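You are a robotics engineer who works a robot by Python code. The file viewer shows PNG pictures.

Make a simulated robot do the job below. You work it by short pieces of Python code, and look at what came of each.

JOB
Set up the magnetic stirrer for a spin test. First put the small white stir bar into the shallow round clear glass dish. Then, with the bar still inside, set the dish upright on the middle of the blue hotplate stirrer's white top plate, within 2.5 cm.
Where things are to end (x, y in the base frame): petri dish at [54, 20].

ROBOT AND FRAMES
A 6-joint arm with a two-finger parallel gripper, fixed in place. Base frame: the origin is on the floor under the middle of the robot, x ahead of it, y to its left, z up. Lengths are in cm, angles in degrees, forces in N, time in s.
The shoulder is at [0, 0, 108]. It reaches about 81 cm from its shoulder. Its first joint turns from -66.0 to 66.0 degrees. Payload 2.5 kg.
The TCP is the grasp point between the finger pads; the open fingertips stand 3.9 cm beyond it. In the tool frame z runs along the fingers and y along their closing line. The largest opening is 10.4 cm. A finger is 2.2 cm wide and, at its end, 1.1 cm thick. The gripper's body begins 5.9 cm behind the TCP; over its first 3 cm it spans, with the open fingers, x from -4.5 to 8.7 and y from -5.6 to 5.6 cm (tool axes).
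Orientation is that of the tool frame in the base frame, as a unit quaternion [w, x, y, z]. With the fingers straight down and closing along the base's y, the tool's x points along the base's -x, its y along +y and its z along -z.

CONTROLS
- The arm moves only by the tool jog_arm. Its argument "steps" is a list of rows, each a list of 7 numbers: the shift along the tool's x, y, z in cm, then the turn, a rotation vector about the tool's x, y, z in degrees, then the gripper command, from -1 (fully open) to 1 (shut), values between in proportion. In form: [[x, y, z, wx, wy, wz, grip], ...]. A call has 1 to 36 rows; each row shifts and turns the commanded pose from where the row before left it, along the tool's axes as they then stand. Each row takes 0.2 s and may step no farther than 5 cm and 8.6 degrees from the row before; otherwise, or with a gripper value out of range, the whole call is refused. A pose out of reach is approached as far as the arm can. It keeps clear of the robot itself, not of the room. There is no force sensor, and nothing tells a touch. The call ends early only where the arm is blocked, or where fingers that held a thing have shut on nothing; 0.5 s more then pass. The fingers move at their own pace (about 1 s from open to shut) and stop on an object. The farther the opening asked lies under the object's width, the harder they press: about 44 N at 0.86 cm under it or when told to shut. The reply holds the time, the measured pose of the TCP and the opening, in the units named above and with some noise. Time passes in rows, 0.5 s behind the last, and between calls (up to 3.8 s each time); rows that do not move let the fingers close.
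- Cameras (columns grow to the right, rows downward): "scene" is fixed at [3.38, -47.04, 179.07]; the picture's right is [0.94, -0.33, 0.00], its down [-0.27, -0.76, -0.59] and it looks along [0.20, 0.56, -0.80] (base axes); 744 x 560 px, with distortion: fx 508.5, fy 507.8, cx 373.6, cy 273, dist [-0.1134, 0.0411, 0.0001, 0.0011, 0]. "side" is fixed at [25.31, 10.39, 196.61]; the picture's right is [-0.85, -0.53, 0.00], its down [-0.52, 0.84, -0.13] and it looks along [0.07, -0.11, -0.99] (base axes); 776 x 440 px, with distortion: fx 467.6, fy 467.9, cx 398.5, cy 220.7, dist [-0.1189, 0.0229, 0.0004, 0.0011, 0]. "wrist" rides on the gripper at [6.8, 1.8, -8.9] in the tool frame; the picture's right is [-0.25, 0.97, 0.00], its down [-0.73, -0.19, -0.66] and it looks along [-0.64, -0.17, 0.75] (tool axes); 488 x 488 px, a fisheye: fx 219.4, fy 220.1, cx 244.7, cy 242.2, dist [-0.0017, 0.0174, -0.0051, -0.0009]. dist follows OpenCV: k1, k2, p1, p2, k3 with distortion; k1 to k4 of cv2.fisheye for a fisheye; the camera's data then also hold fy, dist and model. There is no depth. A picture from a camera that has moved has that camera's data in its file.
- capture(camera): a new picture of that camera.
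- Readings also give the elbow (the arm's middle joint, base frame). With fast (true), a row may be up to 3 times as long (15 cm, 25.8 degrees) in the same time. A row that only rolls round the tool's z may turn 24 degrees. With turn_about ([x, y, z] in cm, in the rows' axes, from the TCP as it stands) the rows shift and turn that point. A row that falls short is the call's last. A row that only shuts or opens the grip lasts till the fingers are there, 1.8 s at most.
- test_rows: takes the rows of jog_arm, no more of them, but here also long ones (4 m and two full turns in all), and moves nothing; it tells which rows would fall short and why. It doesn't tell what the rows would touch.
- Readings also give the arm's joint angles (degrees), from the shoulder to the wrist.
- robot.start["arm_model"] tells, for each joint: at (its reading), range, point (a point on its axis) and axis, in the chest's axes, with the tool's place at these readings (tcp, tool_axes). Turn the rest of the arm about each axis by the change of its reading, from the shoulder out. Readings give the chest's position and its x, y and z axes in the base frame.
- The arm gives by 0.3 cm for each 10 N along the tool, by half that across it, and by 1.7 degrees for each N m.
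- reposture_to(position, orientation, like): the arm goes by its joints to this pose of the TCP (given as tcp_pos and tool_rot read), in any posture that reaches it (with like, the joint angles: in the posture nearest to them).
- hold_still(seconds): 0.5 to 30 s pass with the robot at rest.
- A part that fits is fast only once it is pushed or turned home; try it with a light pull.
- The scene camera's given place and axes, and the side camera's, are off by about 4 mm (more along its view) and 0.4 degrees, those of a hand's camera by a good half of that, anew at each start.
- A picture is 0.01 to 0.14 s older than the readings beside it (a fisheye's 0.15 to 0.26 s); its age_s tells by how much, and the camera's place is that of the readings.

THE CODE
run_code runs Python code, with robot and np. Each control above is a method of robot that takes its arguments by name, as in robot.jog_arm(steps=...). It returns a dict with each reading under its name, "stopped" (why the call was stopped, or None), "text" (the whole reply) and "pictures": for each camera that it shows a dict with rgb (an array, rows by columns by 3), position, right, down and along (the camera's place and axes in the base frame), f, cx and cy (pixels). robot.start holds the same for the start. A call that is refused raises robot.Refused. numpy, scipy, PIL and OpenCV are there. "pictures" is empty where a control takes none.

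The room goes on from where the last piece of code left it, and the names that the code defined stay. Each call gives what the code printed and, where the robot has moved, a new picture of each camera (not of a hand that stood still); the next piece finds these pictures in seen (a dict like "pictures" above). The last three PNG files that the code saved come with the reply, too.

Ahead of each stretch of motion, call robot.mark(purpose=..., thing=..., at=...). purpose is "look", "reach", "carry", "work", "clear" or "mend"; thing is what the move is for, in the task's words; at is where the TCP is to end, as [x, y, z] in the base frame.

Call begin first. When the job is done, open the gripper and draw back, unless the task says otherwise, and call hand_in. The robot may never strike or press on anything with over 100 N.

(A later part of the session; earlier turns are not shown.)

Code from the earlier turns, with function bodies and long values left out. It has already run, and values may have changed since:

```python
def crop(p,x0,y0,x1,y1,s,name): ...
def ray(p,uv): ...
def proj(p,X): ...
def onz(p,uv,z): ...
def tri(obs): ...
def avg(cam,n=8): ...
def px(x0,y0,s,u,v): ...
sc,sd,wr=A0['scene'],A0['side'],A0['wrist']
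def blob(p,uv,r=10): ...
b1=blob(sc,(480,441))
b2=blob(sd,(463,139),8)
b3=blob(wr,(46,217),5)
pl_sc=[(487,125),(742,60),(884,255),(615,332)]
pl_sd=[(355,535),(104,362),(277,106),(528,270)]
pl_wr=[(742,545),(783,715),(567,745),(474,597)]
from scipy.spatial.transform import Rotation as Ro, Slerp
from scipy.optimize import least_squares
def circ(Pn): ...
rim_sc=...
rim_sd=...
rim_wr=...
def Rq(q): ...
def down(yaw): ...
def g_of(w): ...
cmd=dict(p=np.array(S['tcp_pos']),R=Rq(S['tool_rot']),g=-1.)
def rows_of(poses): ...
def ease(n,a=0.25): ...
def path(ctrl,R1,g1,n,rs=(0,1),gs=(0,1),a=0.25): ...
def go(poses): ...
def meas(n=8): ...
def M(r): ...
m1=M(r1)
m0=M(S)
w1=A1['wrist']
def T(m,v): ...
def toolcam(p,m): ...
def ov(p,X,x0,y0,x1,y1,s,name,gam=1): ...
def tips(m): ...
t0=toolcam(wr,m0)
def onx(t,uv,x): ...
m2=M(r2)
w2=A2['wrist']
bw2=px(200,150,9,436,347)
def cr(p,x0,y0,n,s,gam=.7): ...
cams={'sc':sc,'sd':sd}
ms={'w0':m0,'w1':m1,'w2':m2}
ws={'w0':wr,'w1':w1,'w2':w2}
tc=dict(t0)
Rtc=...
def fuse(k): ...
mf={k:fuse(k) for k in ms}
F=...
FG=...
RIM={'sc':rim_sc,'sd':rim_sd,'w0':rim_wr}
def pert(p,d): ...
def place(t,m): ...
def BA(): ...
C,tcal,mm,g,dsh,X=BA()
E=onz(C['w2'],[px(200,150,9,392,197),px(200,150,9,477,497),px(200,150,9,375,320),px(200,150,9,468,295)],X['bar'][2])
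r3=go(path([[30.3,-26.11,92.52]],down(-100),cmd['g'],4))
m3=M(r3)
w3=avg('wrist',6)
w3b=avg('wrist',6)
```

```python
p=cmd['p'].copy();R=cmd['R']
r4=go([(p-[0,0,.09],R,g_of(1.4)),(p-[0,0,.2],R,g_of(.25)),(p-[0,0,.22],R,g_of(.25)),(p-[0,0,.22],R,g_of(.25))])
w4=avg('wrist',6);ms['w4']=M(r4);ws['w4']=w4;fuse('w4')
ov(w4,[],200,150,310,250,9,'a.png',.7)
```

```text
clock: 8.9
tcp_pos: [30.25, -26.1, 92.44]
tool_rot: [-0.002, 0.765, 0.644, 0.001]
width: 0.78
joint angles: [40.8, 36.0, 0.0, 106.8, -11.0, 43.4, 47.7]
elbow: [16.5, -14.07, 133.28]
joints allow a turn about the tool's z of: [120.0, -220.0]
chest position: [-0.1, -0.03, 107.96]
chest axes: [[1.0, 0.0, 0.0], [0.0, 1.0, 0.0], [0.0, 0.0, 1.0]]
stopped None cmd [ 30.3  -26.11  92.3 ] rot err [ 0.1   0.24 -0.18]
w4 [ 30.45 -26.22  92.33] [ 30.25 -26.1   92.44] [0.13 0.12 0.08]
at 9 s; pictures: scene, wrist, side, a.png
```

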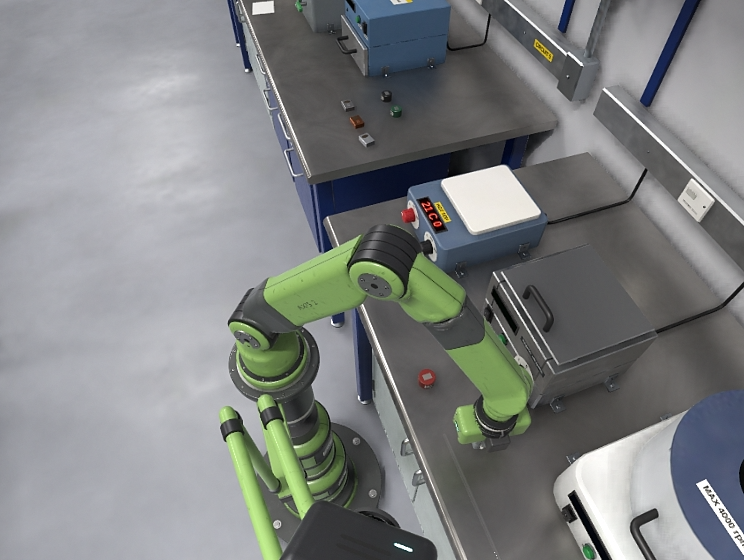

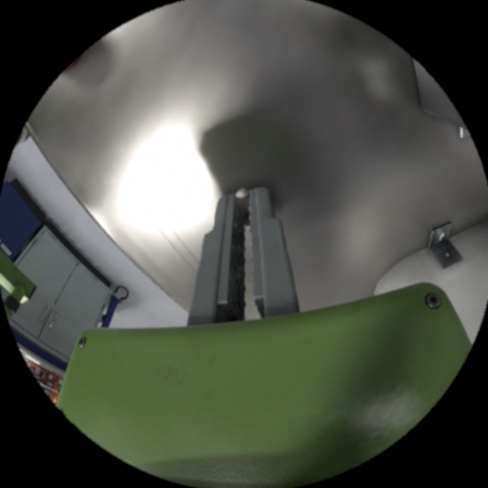

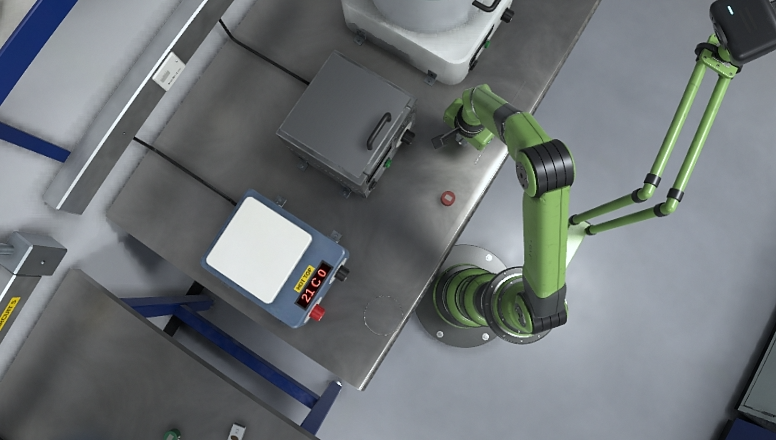

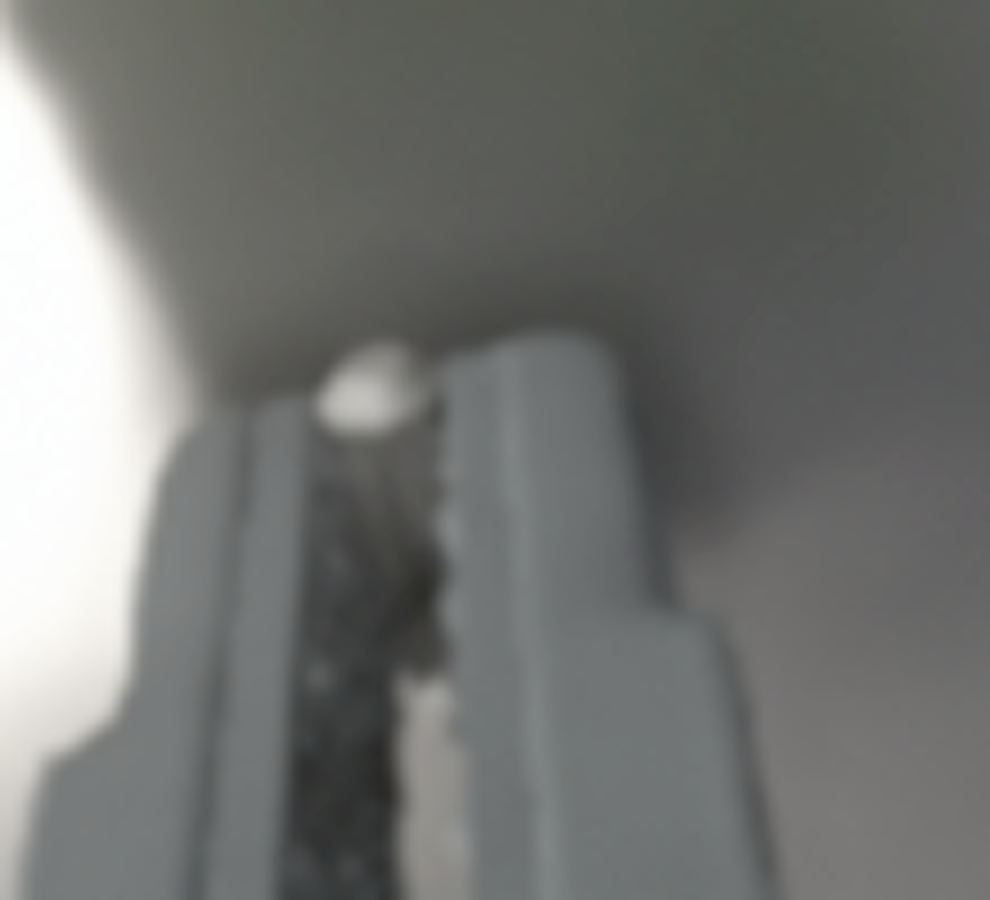

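```python
robot.mark(purpose='carry',thing='stir bar',at=[24.3,18.2,92.6])
ps=path([[30.3,-26.1,108],[30,0,101],[24.33,18.2,107],[24.33,18.2,96.5]],down(0),cmd['g'],22,rs=(.08,.92),a=.3)
rw=np.array(rows_of(ps));print(np.linalg.norm(rw[:,:3],axis=1).max(),np.linalg.norm(rw[:,3:6],axis=1).max())
print(np.array([q[0] for q in ps]).round(1))
ext=ps+[(np.array(q,float),down(0),cmd['g']) for q in([24.33,18.2,92.5],[24.33,18.2,108],[54.1,20.1,108],[54.1,20.1,102.5])]
t=robot.test_rows(steps=rows_of(ext))['text'];print(t)
if 'every row' in t:
    r5=go(ps)
    w5=avg('wrist',8);ms['w5']=M(r5);ws['w5']=w5;mf5=fuse('w5')
    th=np.linspace(0,2*np.pi,24,endpoint=False)
    ring=lambda c,r,z:np.c_[c[0]+r*np.cos(th),c[1]+r*np.sin(th),np.full(len(th),z)]
    ov(place(dict(tcal,rgb=w5['rgb']),mf5),ring(dsh,dsh[3],dsh[2]),160,95,335,270,6,'a.png',.8)
```

```text
3.105020037824162 6.911757965066786
[[ 30.3 -26.1  92.7]
 [ 30.3 -26.   93.7]
 [ 30.3 -25.6  95.4]
 [ 30.3 -24.6  97.5]
 [ 30.2 -22.7  99.4]
 [ 30.  -20.  100.8]
 [ 29.8 -17.1 101.8]
 [ 29.6 -14.1 102.5]
 [ 29.3 -11.  102.9]
 [ 29.   -7.9 103.2]
 [ 28.6  -4.9 103.4]
 [ 28.2  -1.8 103.4]
 [ 27.8   1.3 103.4]
 [ 27.3   4.3 103.3]
 [ 26.8   7.4 103.1]
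 [ 26.2  10.4 102.7]
 [ 25.6  13.3 102.1]
 [ 25.   15.7 101. ]
 [ 24.6  17.4  99.5]
 [ 24.4  18.   97.9]
 [ 24.3  18.2  96.9]
 [ 24.3  18.2  96.5]]
would fall short: row 25 (row 25: the arm is stretched; short by 1.2 cm and 0.0 degrees; another posture of the arm reaches the last pose)
at 9 s; pictures: scene, wrist, side
```

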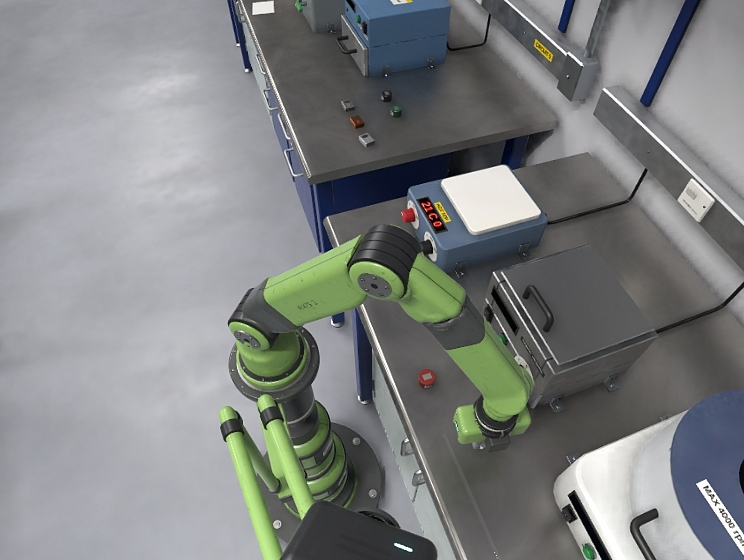

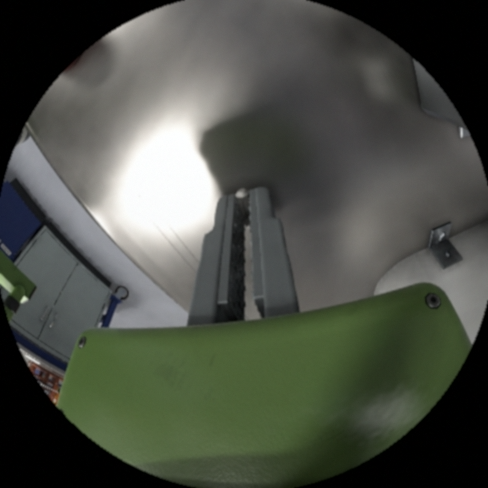

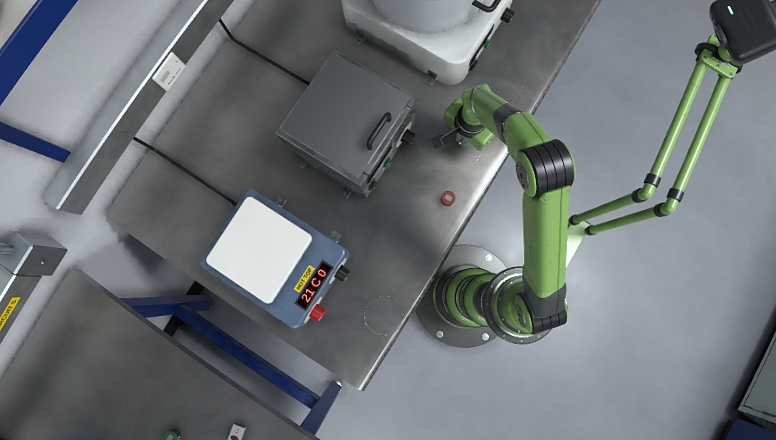

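```python
def lean(yaw,a): return Ro.from_euler('z',yaw,degrees=True)*Ro.from_euler('y',-a,degrees=True)*down(0)
RD=lean(15,10);print(RD.apply([0,0,1]))
ps=path([[30.3,-26.1,108],[30,0,101],[24.33,18.2,107],[24.33,18.2,96.5]],down(15),cmd['g'],22,rs=(.06,.94),a=.3)
rw=np.array(rows_of(ps));print(np.linalg.norm(rw[:,:3],axis=1).max(),np.linalg.norm(rw[:,3:6],axis=1).max())
ext=ps+[(np.array([24.33,18.2,92.5]),down(15),cmd['g'])]+[(np.array(q,float),RD,cmd['g']) for q in([23.8,18.05,97],[23.8,18.05,94],[23.8,18.05,108],[53.6,20,108],[53.6,20,102.5])]
t=robot.test_rows(steps=rows_of(ext))['text'];print(t)
th=np.linspace(0,2*np.pi,24,endpoint=False)
ring=lambda c,r,z:np.c_[c[0]+r*np.cos(th),c[1]+r*np.sin(th),np.full(len(th),z)]
if 'every row' in t:
    robot.mark(purpose='carry',thing='stir bar',at=[24.3,18.2,92.6])
    r5=go(ps)
    w5=avg('wrist',8);ms['w5']=M(r5);ws['w5']=w5;mf5=fuse('w5')
    ov(place(dict(tcal,rgb=w5['rgb']),mf5),ring(dsh,dsh[3],dsh[2]),160,95,335,270,6,'a.png',.8)
```

```text
[ 0.16773126  0.04494346 -0.98480775]
3.1050200378241626 7.587225220743763
every row is in reach
clock: 13.8
tcp_pos: [24.42, 18.44, 96.5]
tool_rot: [0.0, -0.132, 0.991, -0.001]
width: 0.78
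joint angles: [-37.1, 19.0, 0.0, 127.4, -10.2, 39.1, 12.0]
elbow: [10.73, 7.91, 138.24]
joints allow a turn about the tool's z of: [160.0, -180.0]
chest position: [-0.1, -0.03, 107.96]
chest axes: [[1.0, 0.0, 0.0], [0.0, 1.0, 0.0], [0.0, 0.0, 1.0]]
stopped None cmd [24.33 18.2  96.5 ] rot err [ 0.11  0.01 -0.17]
w5 [24.41 18.41 96.4 ] [24.42 18.44 96.5 ] [-0.03  0.01  0.15]
at 14 s; pictures: scene, wrist, side, a.png
```

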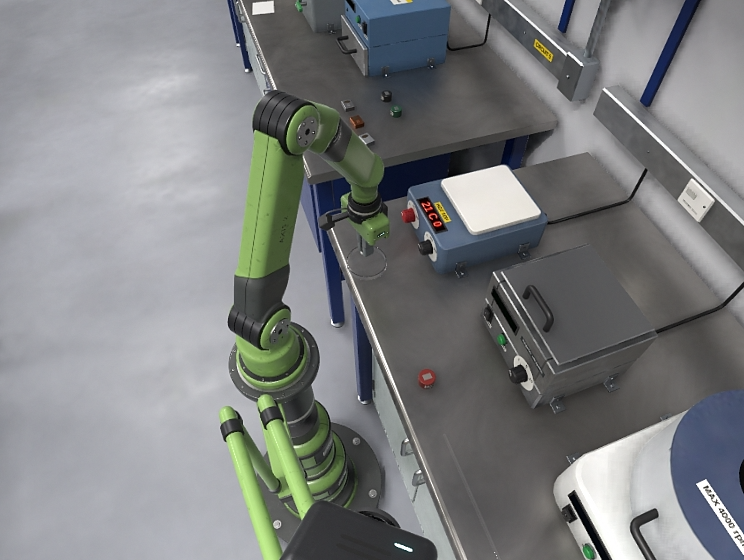

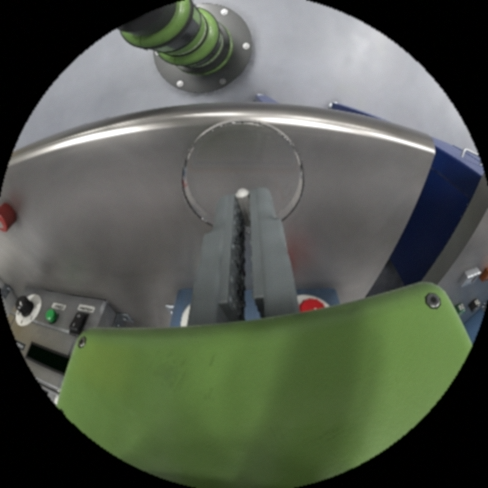

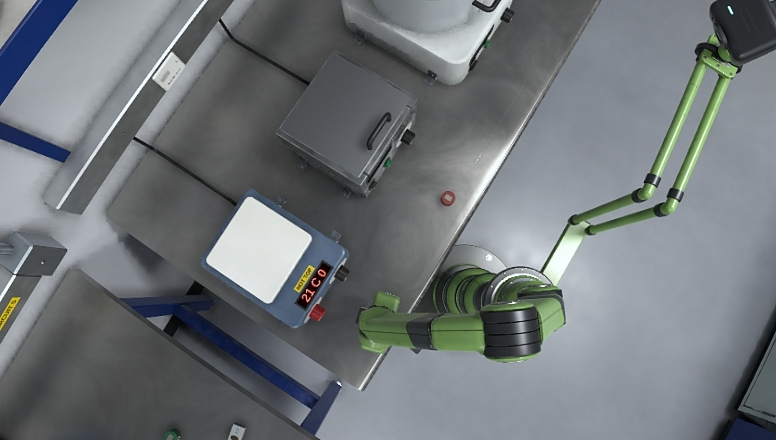

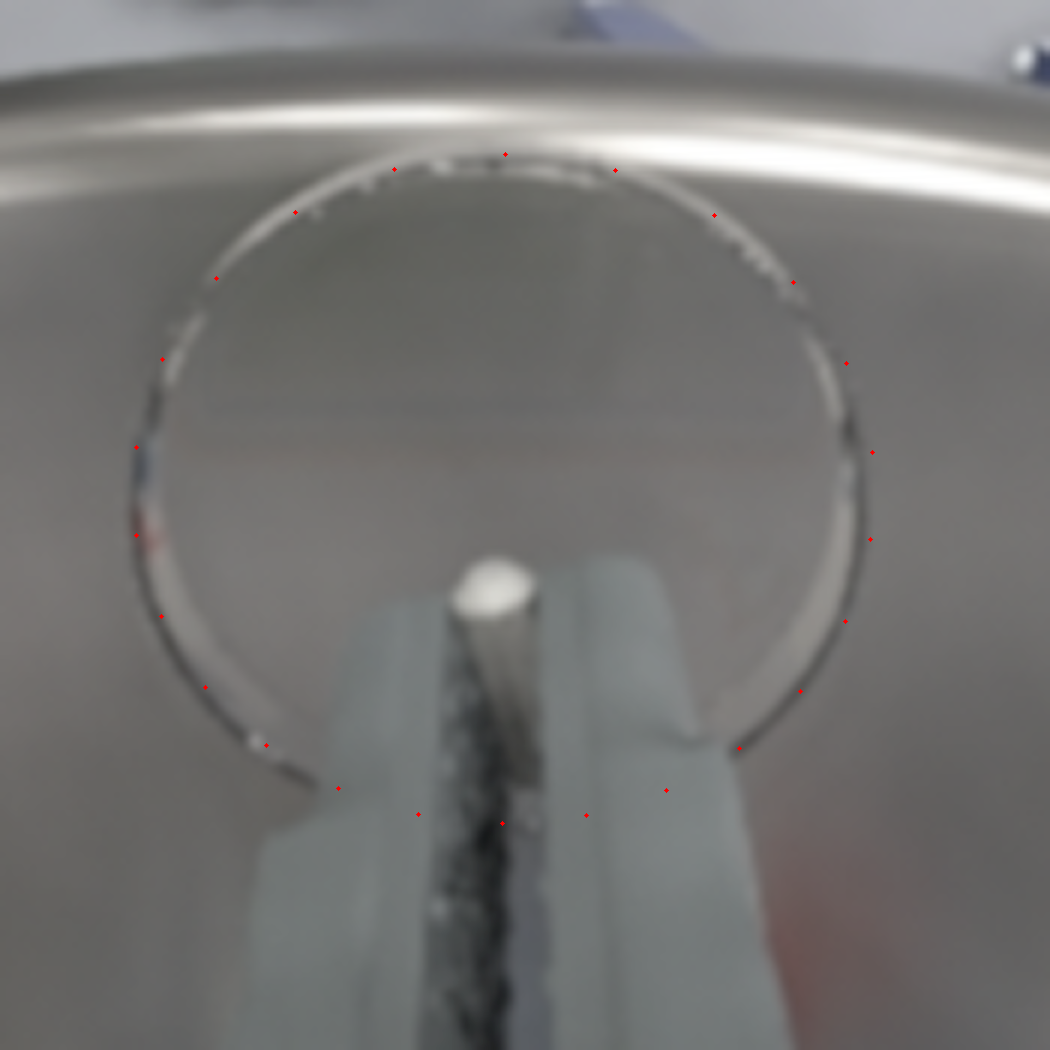

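```python
c5=place(dict(tcal,rgb=w5['rgb']),mf5)
rim5=[px(160,95,6,*u) for u in[(305,780),(240,732),(185,668),(150,595),(137,520),(142,450),(160,380),(225,268),(300,205),(390,167),(500,155),(660,183),(730,230),(790,292),(850,425),(860,520),(846,615),(805,690),(745,748)]]
cc=circ(onz(c5,rim5,91.35));print(cc)
cmd['p']=np.array([24.41,18.41,96.48])
dc=np.array([(cc[0][0]*2+dsh[0])/3,(cc[0][1]*2+dsh[1])/3]);print(dc)
g=cmd['g'];R=cmd['R']
ps=path([[dc[0],dc[1],92.62]],R,g,6,a=.4)
q=ps[-1][0]
ps+=[(q,R,g),(q+[0,0,.1],R,g_of(1.6)),(q+[0,0,.2],R,g_of(1.6))]
r6=go(ps)
w6=avg('wrist',8);ms['w6']=M(r6);ws['w6']=w6;mf6=fuse('w6');c6=place(dict(tcal,rgb=w6['rgb']),mf6)
ov(c6,ring(dc,dsh[3],91.35),150,110,345,300,5,'a.png',.8)
```

```text
(array([24.36, 18.17,  4.35]), np.float64(0.13))
[24.35116952 18.18408386]
clock: 15.7
tcp_pos: [24.31, 17.99, 92.7]
tool_rot: [0.0, -0.131, 0.991, -0.001]
width: 1.57
joint angles: [-36.6, 24.6, 0.0, 130.2, -7.6, 29.3, 14.2]
elbow: [13.13, 9.65, 137.01]
joints allow a turn about the tool's z of: [160.0, -180.0]
chest position: [-0.1, -0.03, 107.96]
chest axes: [[1.0, 0.0, 0.0], [0.0, 1.0, 0.0], [0.0, 0.0, 1.0]]
stopped None cmd [24.35 18.18 92.82] rot err [ 0.11  0.01 -0.06]
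w6 [24.37 17.92 92.8 ] [24.31 17.99 92.7 ] [ 0.03 -0.08  0.15]
at 16 s; pictures: scene, wrist, side, a.png
```

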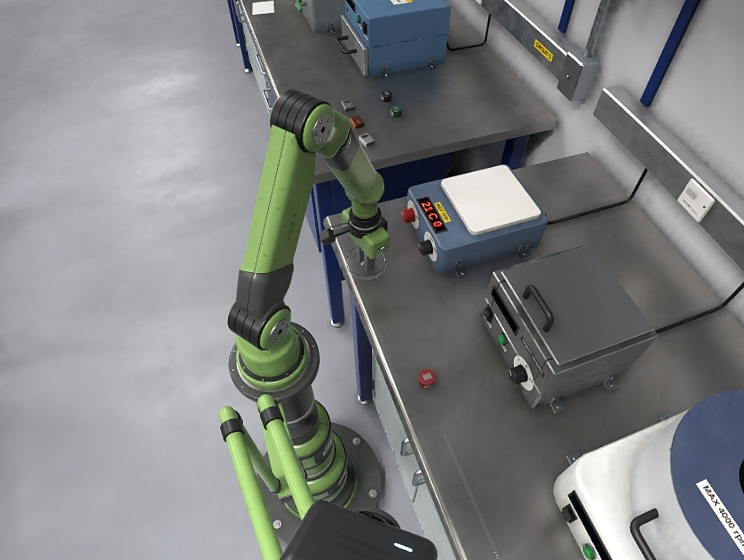

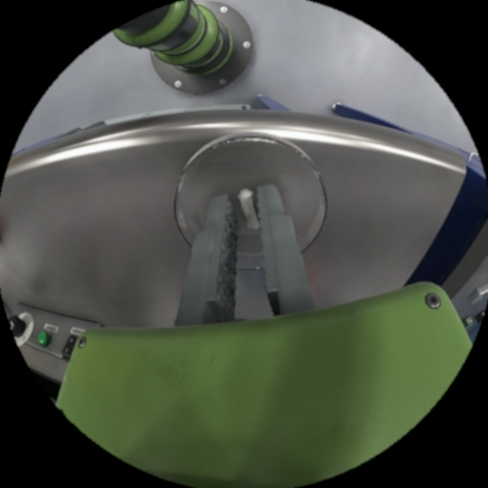

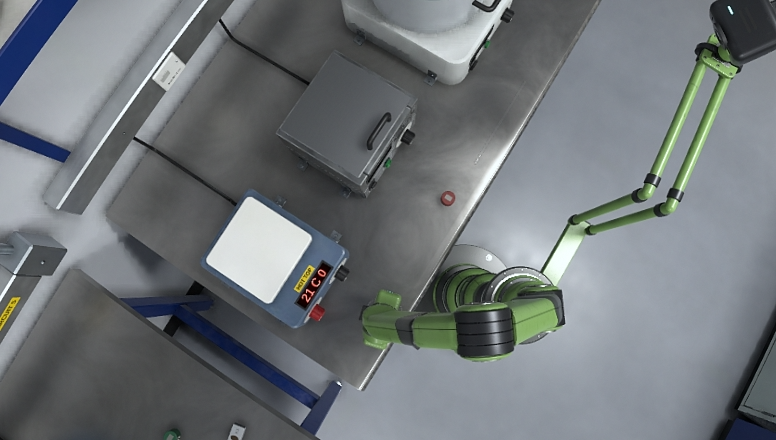

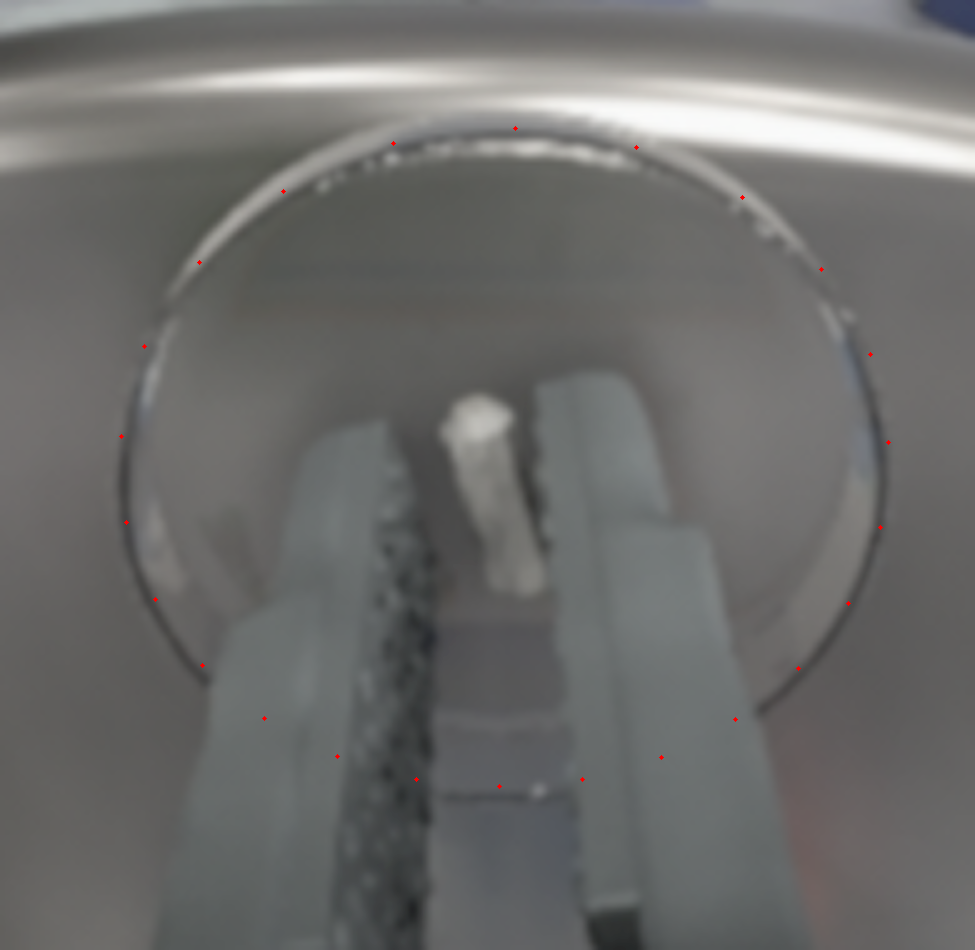

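```python
cmd['p']=np.array([24.34,18.04,92.8])
robot.mark(purpose='reach',thing='petri dish',at=[23.9,18.05,94.0])
zs=[93.5,94.6,95.6,96.2,96.4,96.3];wd=[1.6,3,5.3,7.8,10.4,10.4];ls=[0.5,2.5,5.5,8.3,9.8,10]
ps=[]
for z,w,l,f in zip(zs,wd,ls,[.05,.25,.55,.83,.98,1]):
    xy=(1-f)*cmd['p'][:2]+f*np.array([23.88,18.06]);ps.append((np.r_[xy,z],lean(15,l),g_of(w)))
r7=go(ps)
w7=avg('wrist',8);ms['w7']=M(r7);ws['w7']=w7;mf7=fuse('w7');c7=place(dict(tcal,rgb=w7['rgb']),mf7)
dc=np.array([24.4,18.2])
def tp(m,dz=0): return [T(m,[x,s*m[2]/2,3.9-.361*(10.4-m[2])/2])-[0,0,dz] for s in(-1,1) for x in(1.1,-1.1)]
ov(c7,np.r_[ring(dc,4.36,91.35),tp(mf7,1.3)],140,105,360,290,5,'a.png',.8)
ov(avg('scene',6),[],330,215,410,295,11,'b.png',.8)
```

```text
clock: 17.2
tcp_pos: [23.7, 17.94, 96.32]
tool_rot: [0.085, -0.131, 0.988, 0.011]
width: 10.38
joint angles: [-40.0, 15.0, 0.0, 136.3, -18.0, 23.2, 30.1]
elbow: [8.67, 7.16, 138.99]
joints allow a turn about the tool's z of: [140.0, -200.0]
chest position: [-0.1, -0.03, 107.96]
chest axes: [[1.0, 0.0, 0.0], [0.0, 1.0, 0.0], [0.0, 0.0, 1.0]]
stopped None cmd [23.88 18.06 96.3 ] rot err [ 0.01  0.17 -0.11]
w7 [23.84 18.15 96.27] [23.7  17.94 96.32] [0.04 0.03 0.19]
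at 17 s; pictures: scene, wrist, side, a.png, b.png
```

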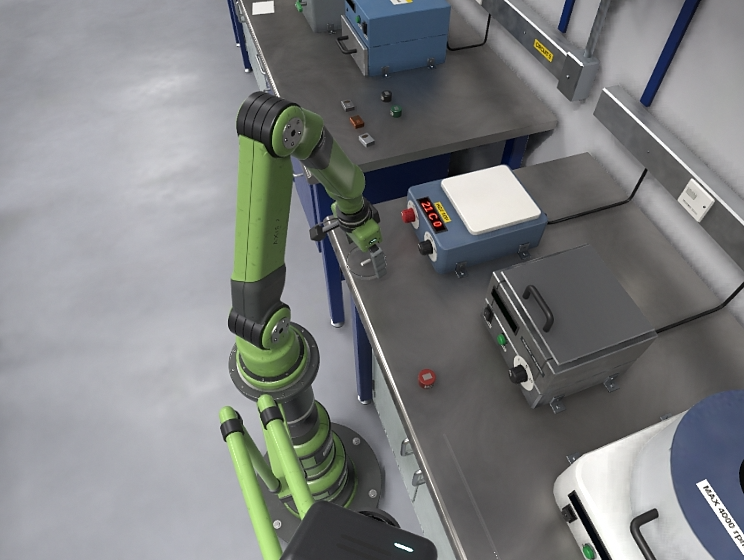

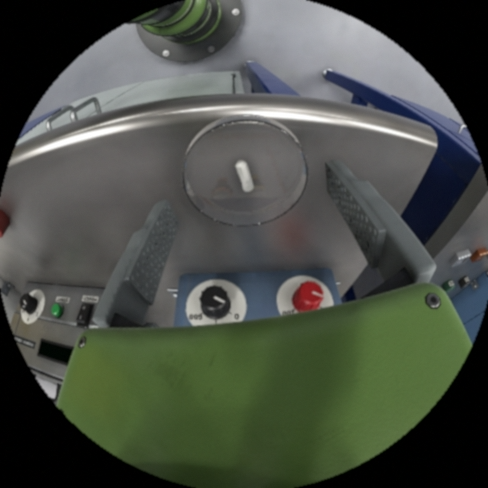

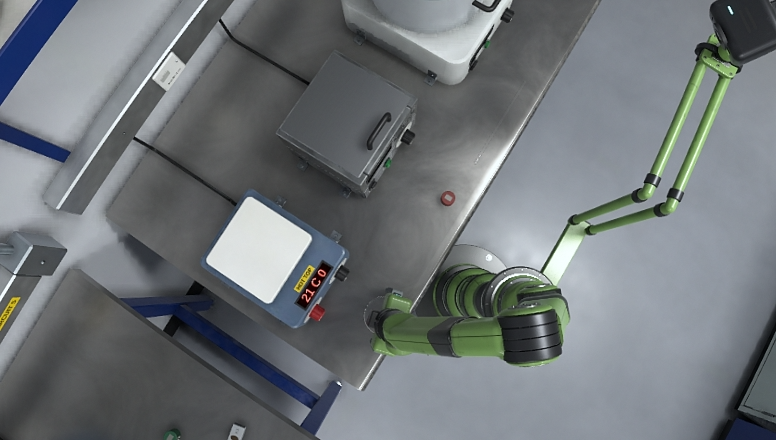

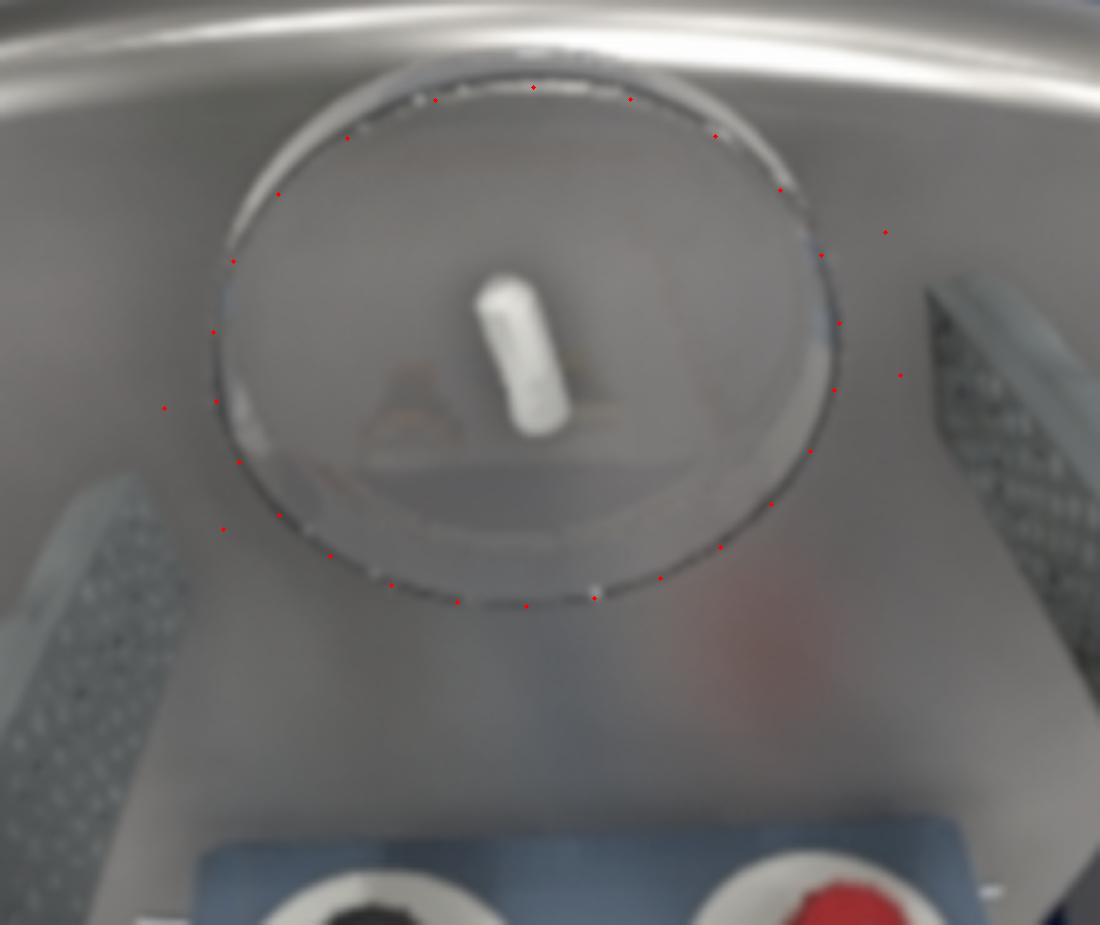

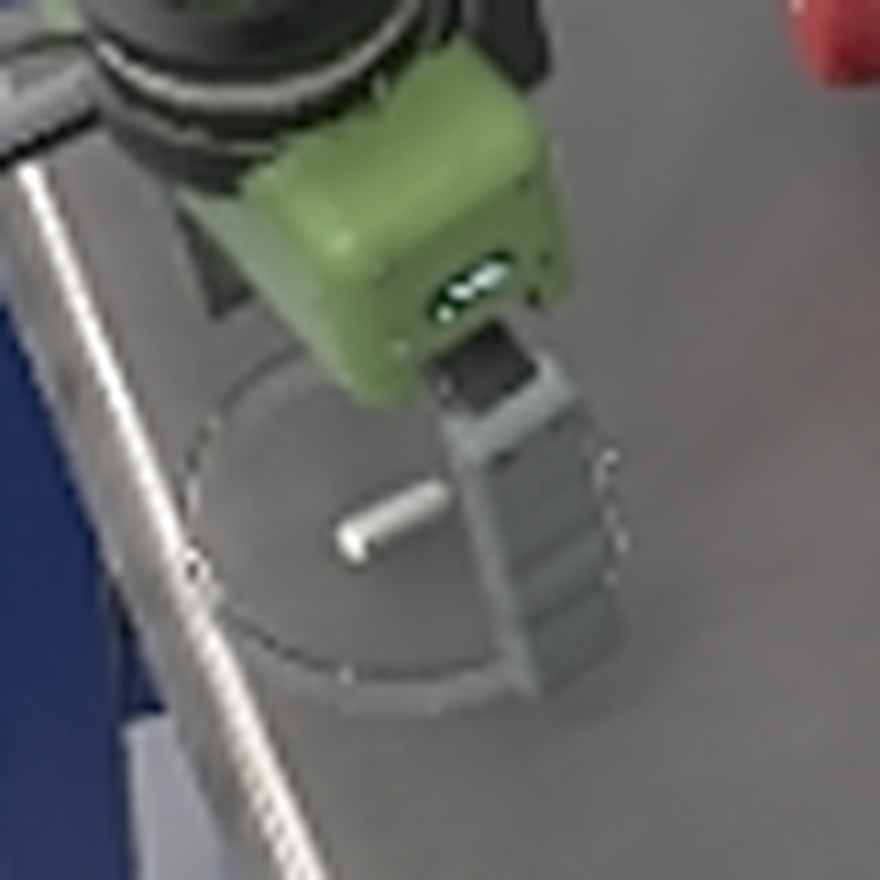

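```python
cmd['p']=np.array([23.8,18.05,96.3])
ps=path([[23.88,18.06,94.36]],RD,-1,4,a=.4)
q=ps[-1][0]
ps+=[(q-[0,0,.1],RD,g_of(9.6)),(q-[0,0,.22],RD,g_of(9.0)),(q-[0,0,.3],RD,g_of(8.4)),(q-[0,0,.3],RD,g_of(8.4))]
r8=go(ps)
w8=avg('wrist',8);ms['w8']=M(r8);ws['w8']=w8;mf8=fuse('w8');c8=place(dict(tcal,rgb=w8['rgb']),mf8)
ov(c8,np.r_[ring(dc,4.36,91.35)],140,105,360,290,5,'a.png',.8)
ov(avg('scene',6),[],330,215,410,295,11,'b.png',.8)
```

```text
clock: 19.4
tcp_pos: [23.93, 18.04, 94.25]
tool_rot: [0.085, -0.131, 0.988, 0.012]
width: 8.76
joint angles: [-39.7, 19.0, 0.0, 137.3, -20.0, 17.6, 34.9]
elbow: [10.29, 8.79, 138.1]
joints allow a turn about the tool's z of: [140.0, -210.0]
chest position: [-0.1, -0.03, 107.96]
chest axes: [[1.0, 0.0, 0.0], [0.0, 1.0, 0.0], [0.0, 0.0, 1.0]]
stopped None cmd [23.88 18.06 94.06] rot err [-0.1   0.15 -0.1 ]
w8 [23.99 17.91 94.27] [23.93 18.04 94.25] [-0.03 -0.04  0.19]
at 19 s; pictures: scene, wrist, side, a.png, b.png
```

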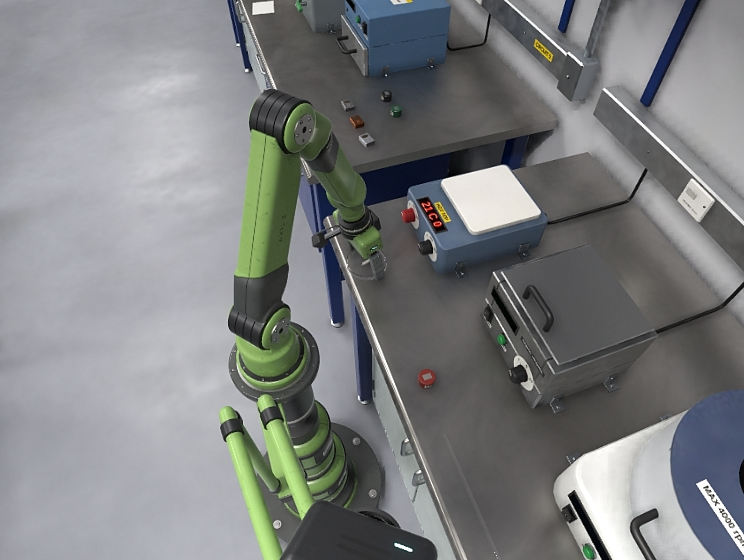

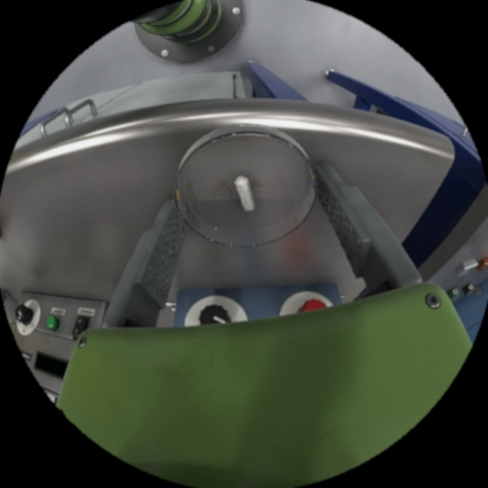

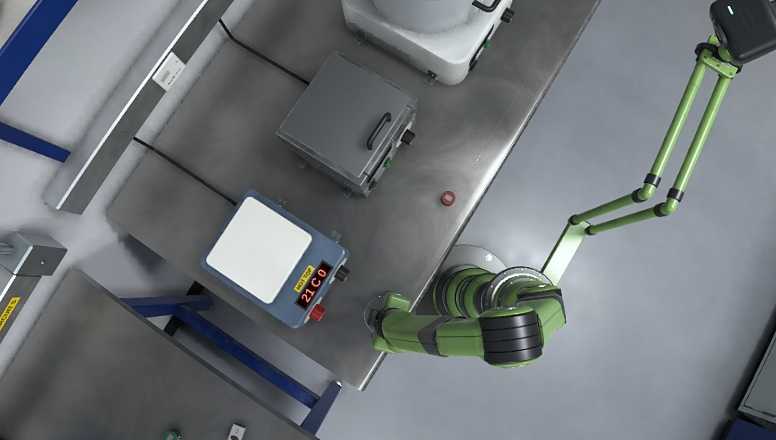

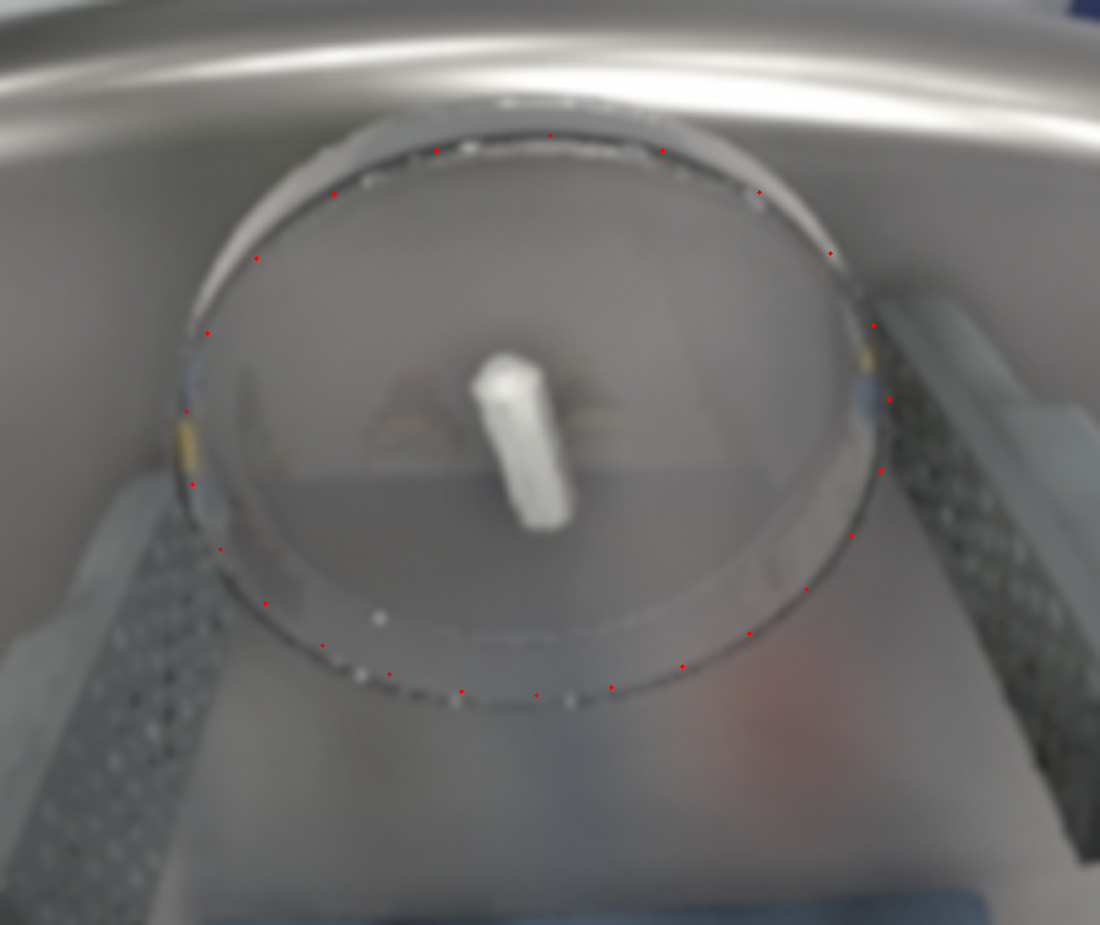

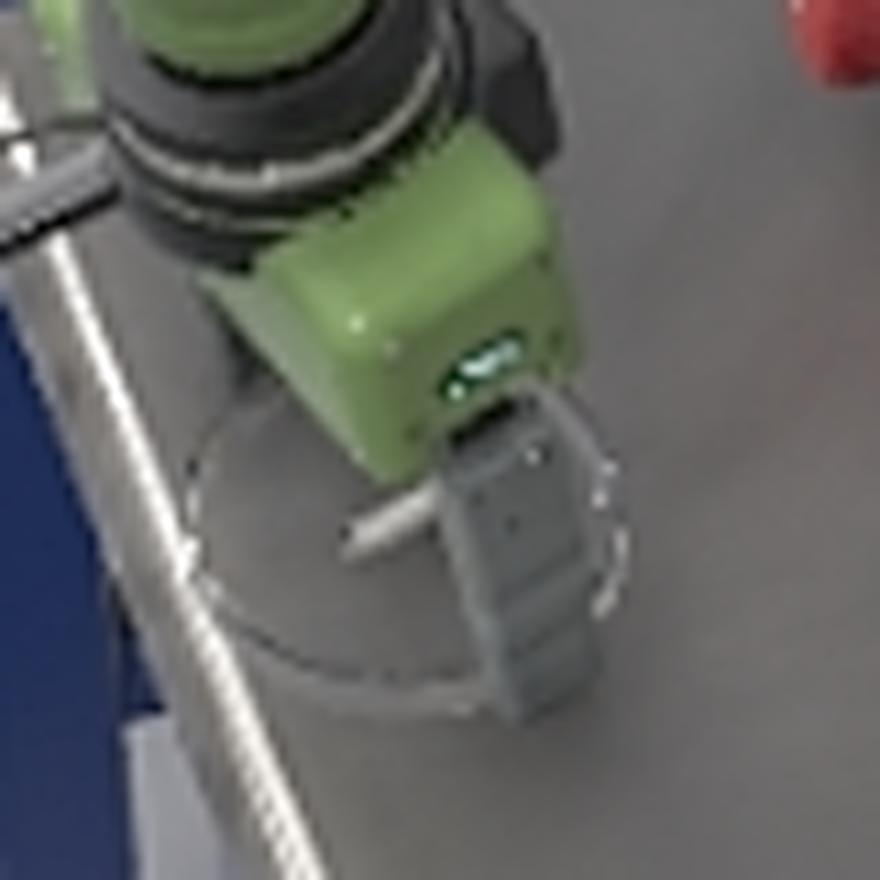

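```python
robot.mark(purpose='carry',thing='petri dish',at=[53.6,20.0,103.4])
r9=go(path([[23.9,18.06,97.0]],RD,cmd['g'],4,a=.4))
w9=avg('wrist',8);ms['w9']=M(r9);ws['w9']=w9;mf9=fuse('w9');c9=place(dict(tcal,rgb=w9['rgb']),mf9)
ov(dict(c8,rgb=w9['rgb']),np.r_[ring(dc,4.36,91.35)],140,105,360,290,5,'a.png',.8)
ov(avg('scene',6),[],330,215,410,295,11,'b.png',.8)
```

```text
clock: 20.5
tcp_pos: [24.05, 18.02, 96.97]
tool_rot: [0.084, -0.13, 0.988, 0.012]
width: 8.76
joint angles: [-39.6, 14.0, 0.0, 135.3, -17.2, 25.6, 27.8]
elbow: [8.6, 6.94, 139.59]
joints allow a turn about the tool's z of: [140.0, -200.0]
chest position: [-0.1, -0.03, 107.96]
chest axes: [[1.0, 0.0, 0.0], [0.0, 1.0, 0.0], [0.0, 0.0, 1.0]]
stopped None cmd [23.9  18.06 97.  ] rot err [-0.11  0.27  0.02]
w9 [24.05 18.01 96.96] [24.05 18.02 96.97] [-0.09 -0.    0.22]
at 21 s; pictures: scene, wrist, side, a.png, b.png
```

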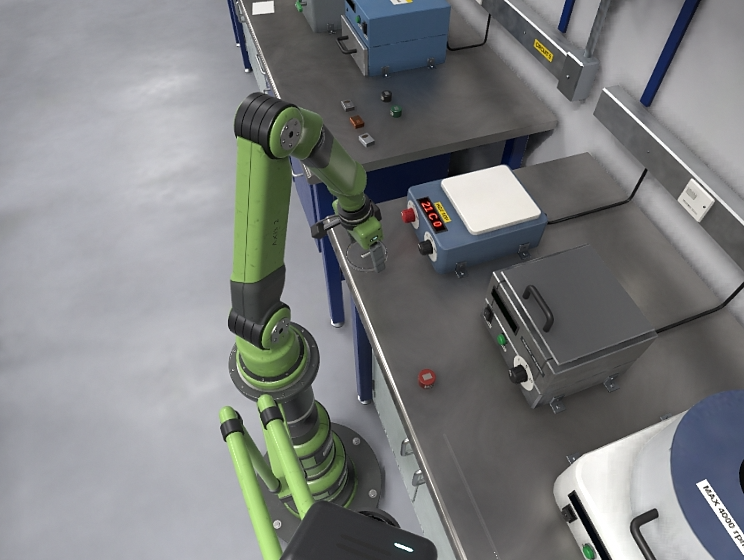

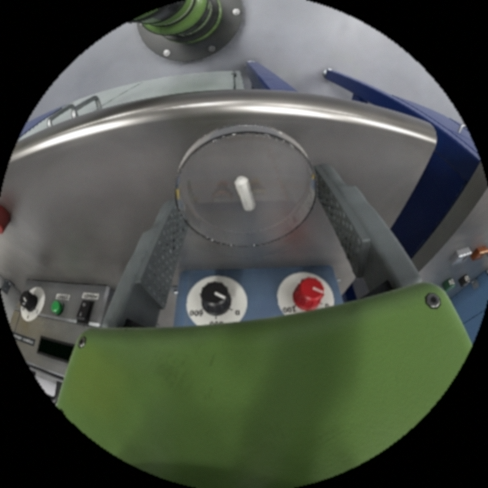

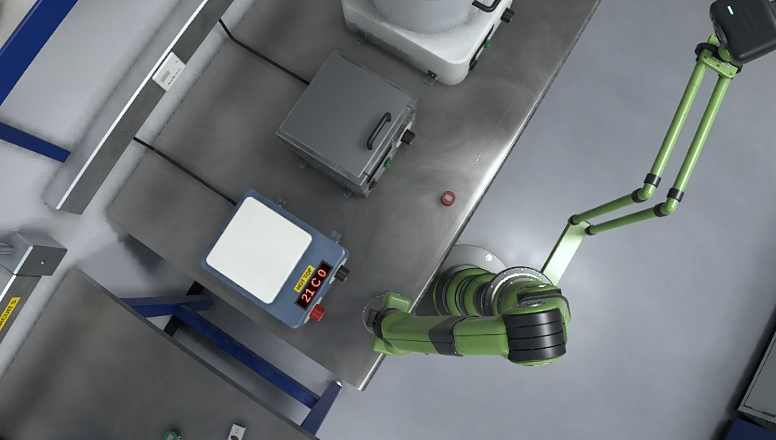

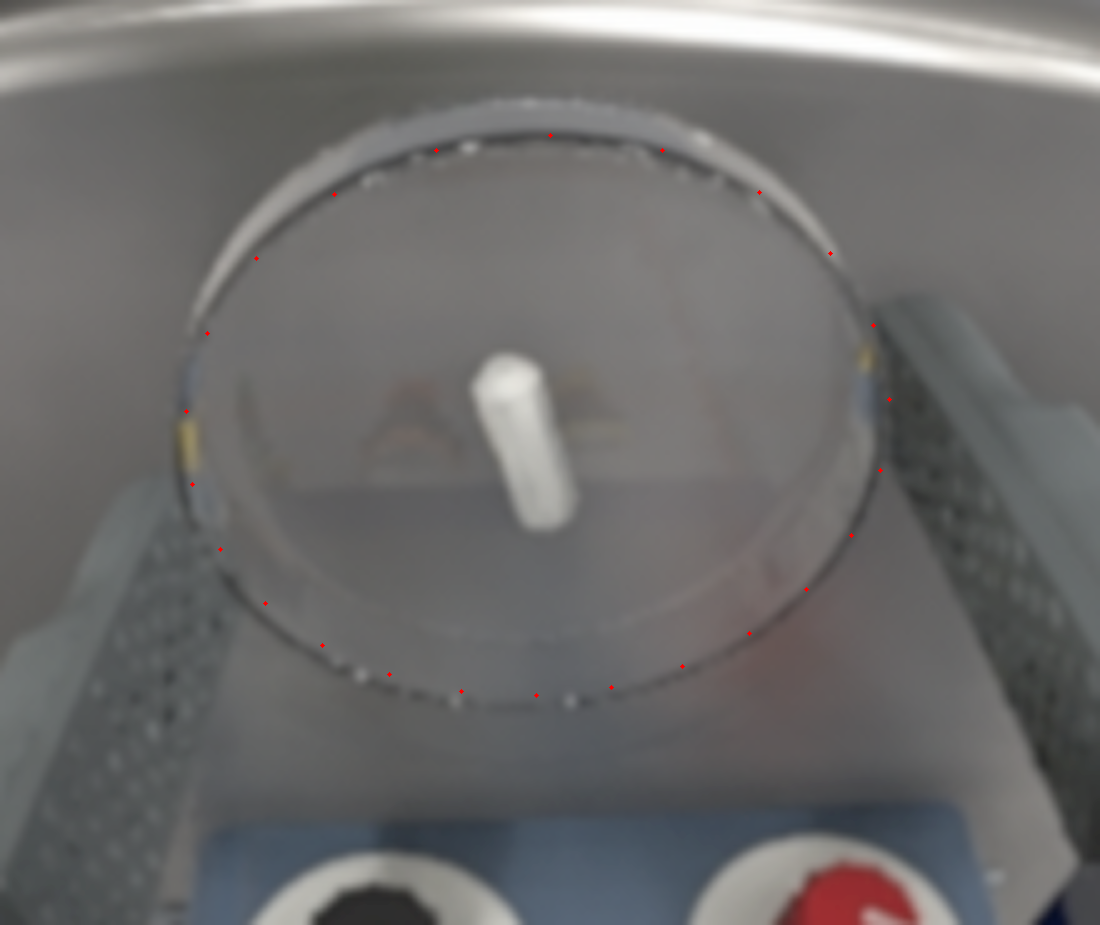

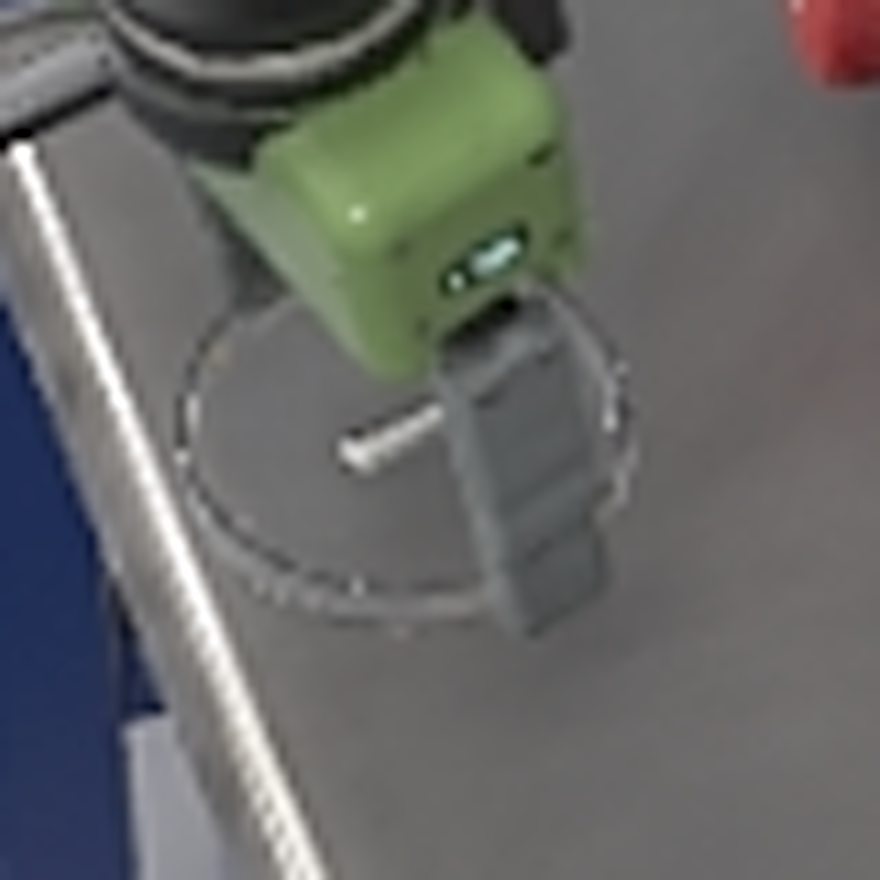

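```python
cmd['p']=np.array([24.0,18.03,97.0])
ps=path([[24,18.03,111],[33,18.6,108],[53.5,19.95,110],[53.5,19.95,105.5]],RD,cmd['g'],18,a=.35)
print(np.array([q[0] for q in ps]).round(1))
t=robot.test_rows(steps=rows_of(ps))['text'];print(t)
if 'every row' in t:
    r10=go(ps)
    w10=avg('wrist',8);ms['w10']=M(r10);ws['w10']=w10;mf10=fuse('w10');c10=place(dict(tcal,rgb=w10['rgb']),mf10)
    ov(c10,[X['pl%d'%i] for i in range(4)],80,50,420,330,3,'a.png')
    s10=avg('scene',6)
    ov(dict(C['sc'],rgb=s10['rgb']),[X['pl%d'%i] for i in range(4)],430,140,560,250,8,'b.png')
```

```text
[[ 24.   18.   97.3]
 [ 24.   18.   98.4]
 [ 24.2  18.  100. ]
 [ 24.7  18.1 102.1]
 [ 25.8  18.1 104.3]
 [ 27.8  18.3 106.1]
 [ 30.3  18.4 107.3]
 [ 33.   18.6 108. ]
 [ 35.8  18.8 108.3]
 [ 38.6  19.  108.5]
 [ 41.4  19.2 108.5]
 [ 44.1  19.3 108.5]
 [ 46.9  19.5 108.2]
 [ 49.3  19.7 107.9]
 [ 51.4  19.8 107.4]
 [ 52.9  19.9 106.7]
 [ 53.5  19.9 105.8]
 [ 53.5  20.  105.5]]
every row is in reach
clock: 24.6
tcp_pos: [53.35, 19.78, 105.47]
tool_rot: [0.084, -0.13, 0.988, 0.012]
width: 8.76
joint angles: [-20.7, 48.0, 0.0, 52.0, -24.9, 83.3, -18.1]
elbow: [24.57, 9.56, 128.01]
joints allow a turn about the tool's z of: [190.0, -150.0]
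chest position: [-0.1, -0.03, 107.96]
chest axes: [[1.0, 0.0, 0.0], [0.0, 1.0, 0.0], [0.0, 0.0, 1.0]]
stopped None cmd [ 53.5   19.95 105.5 ] rot err [-0.11  0.27  0.02]
w10 [ 53.44  19.89 105.48] [ 53.35  19.78 105.47] [-0.02  0.19  0.36]
at 25 s; pictures: scene, wrist, side, a.png, b.png
```

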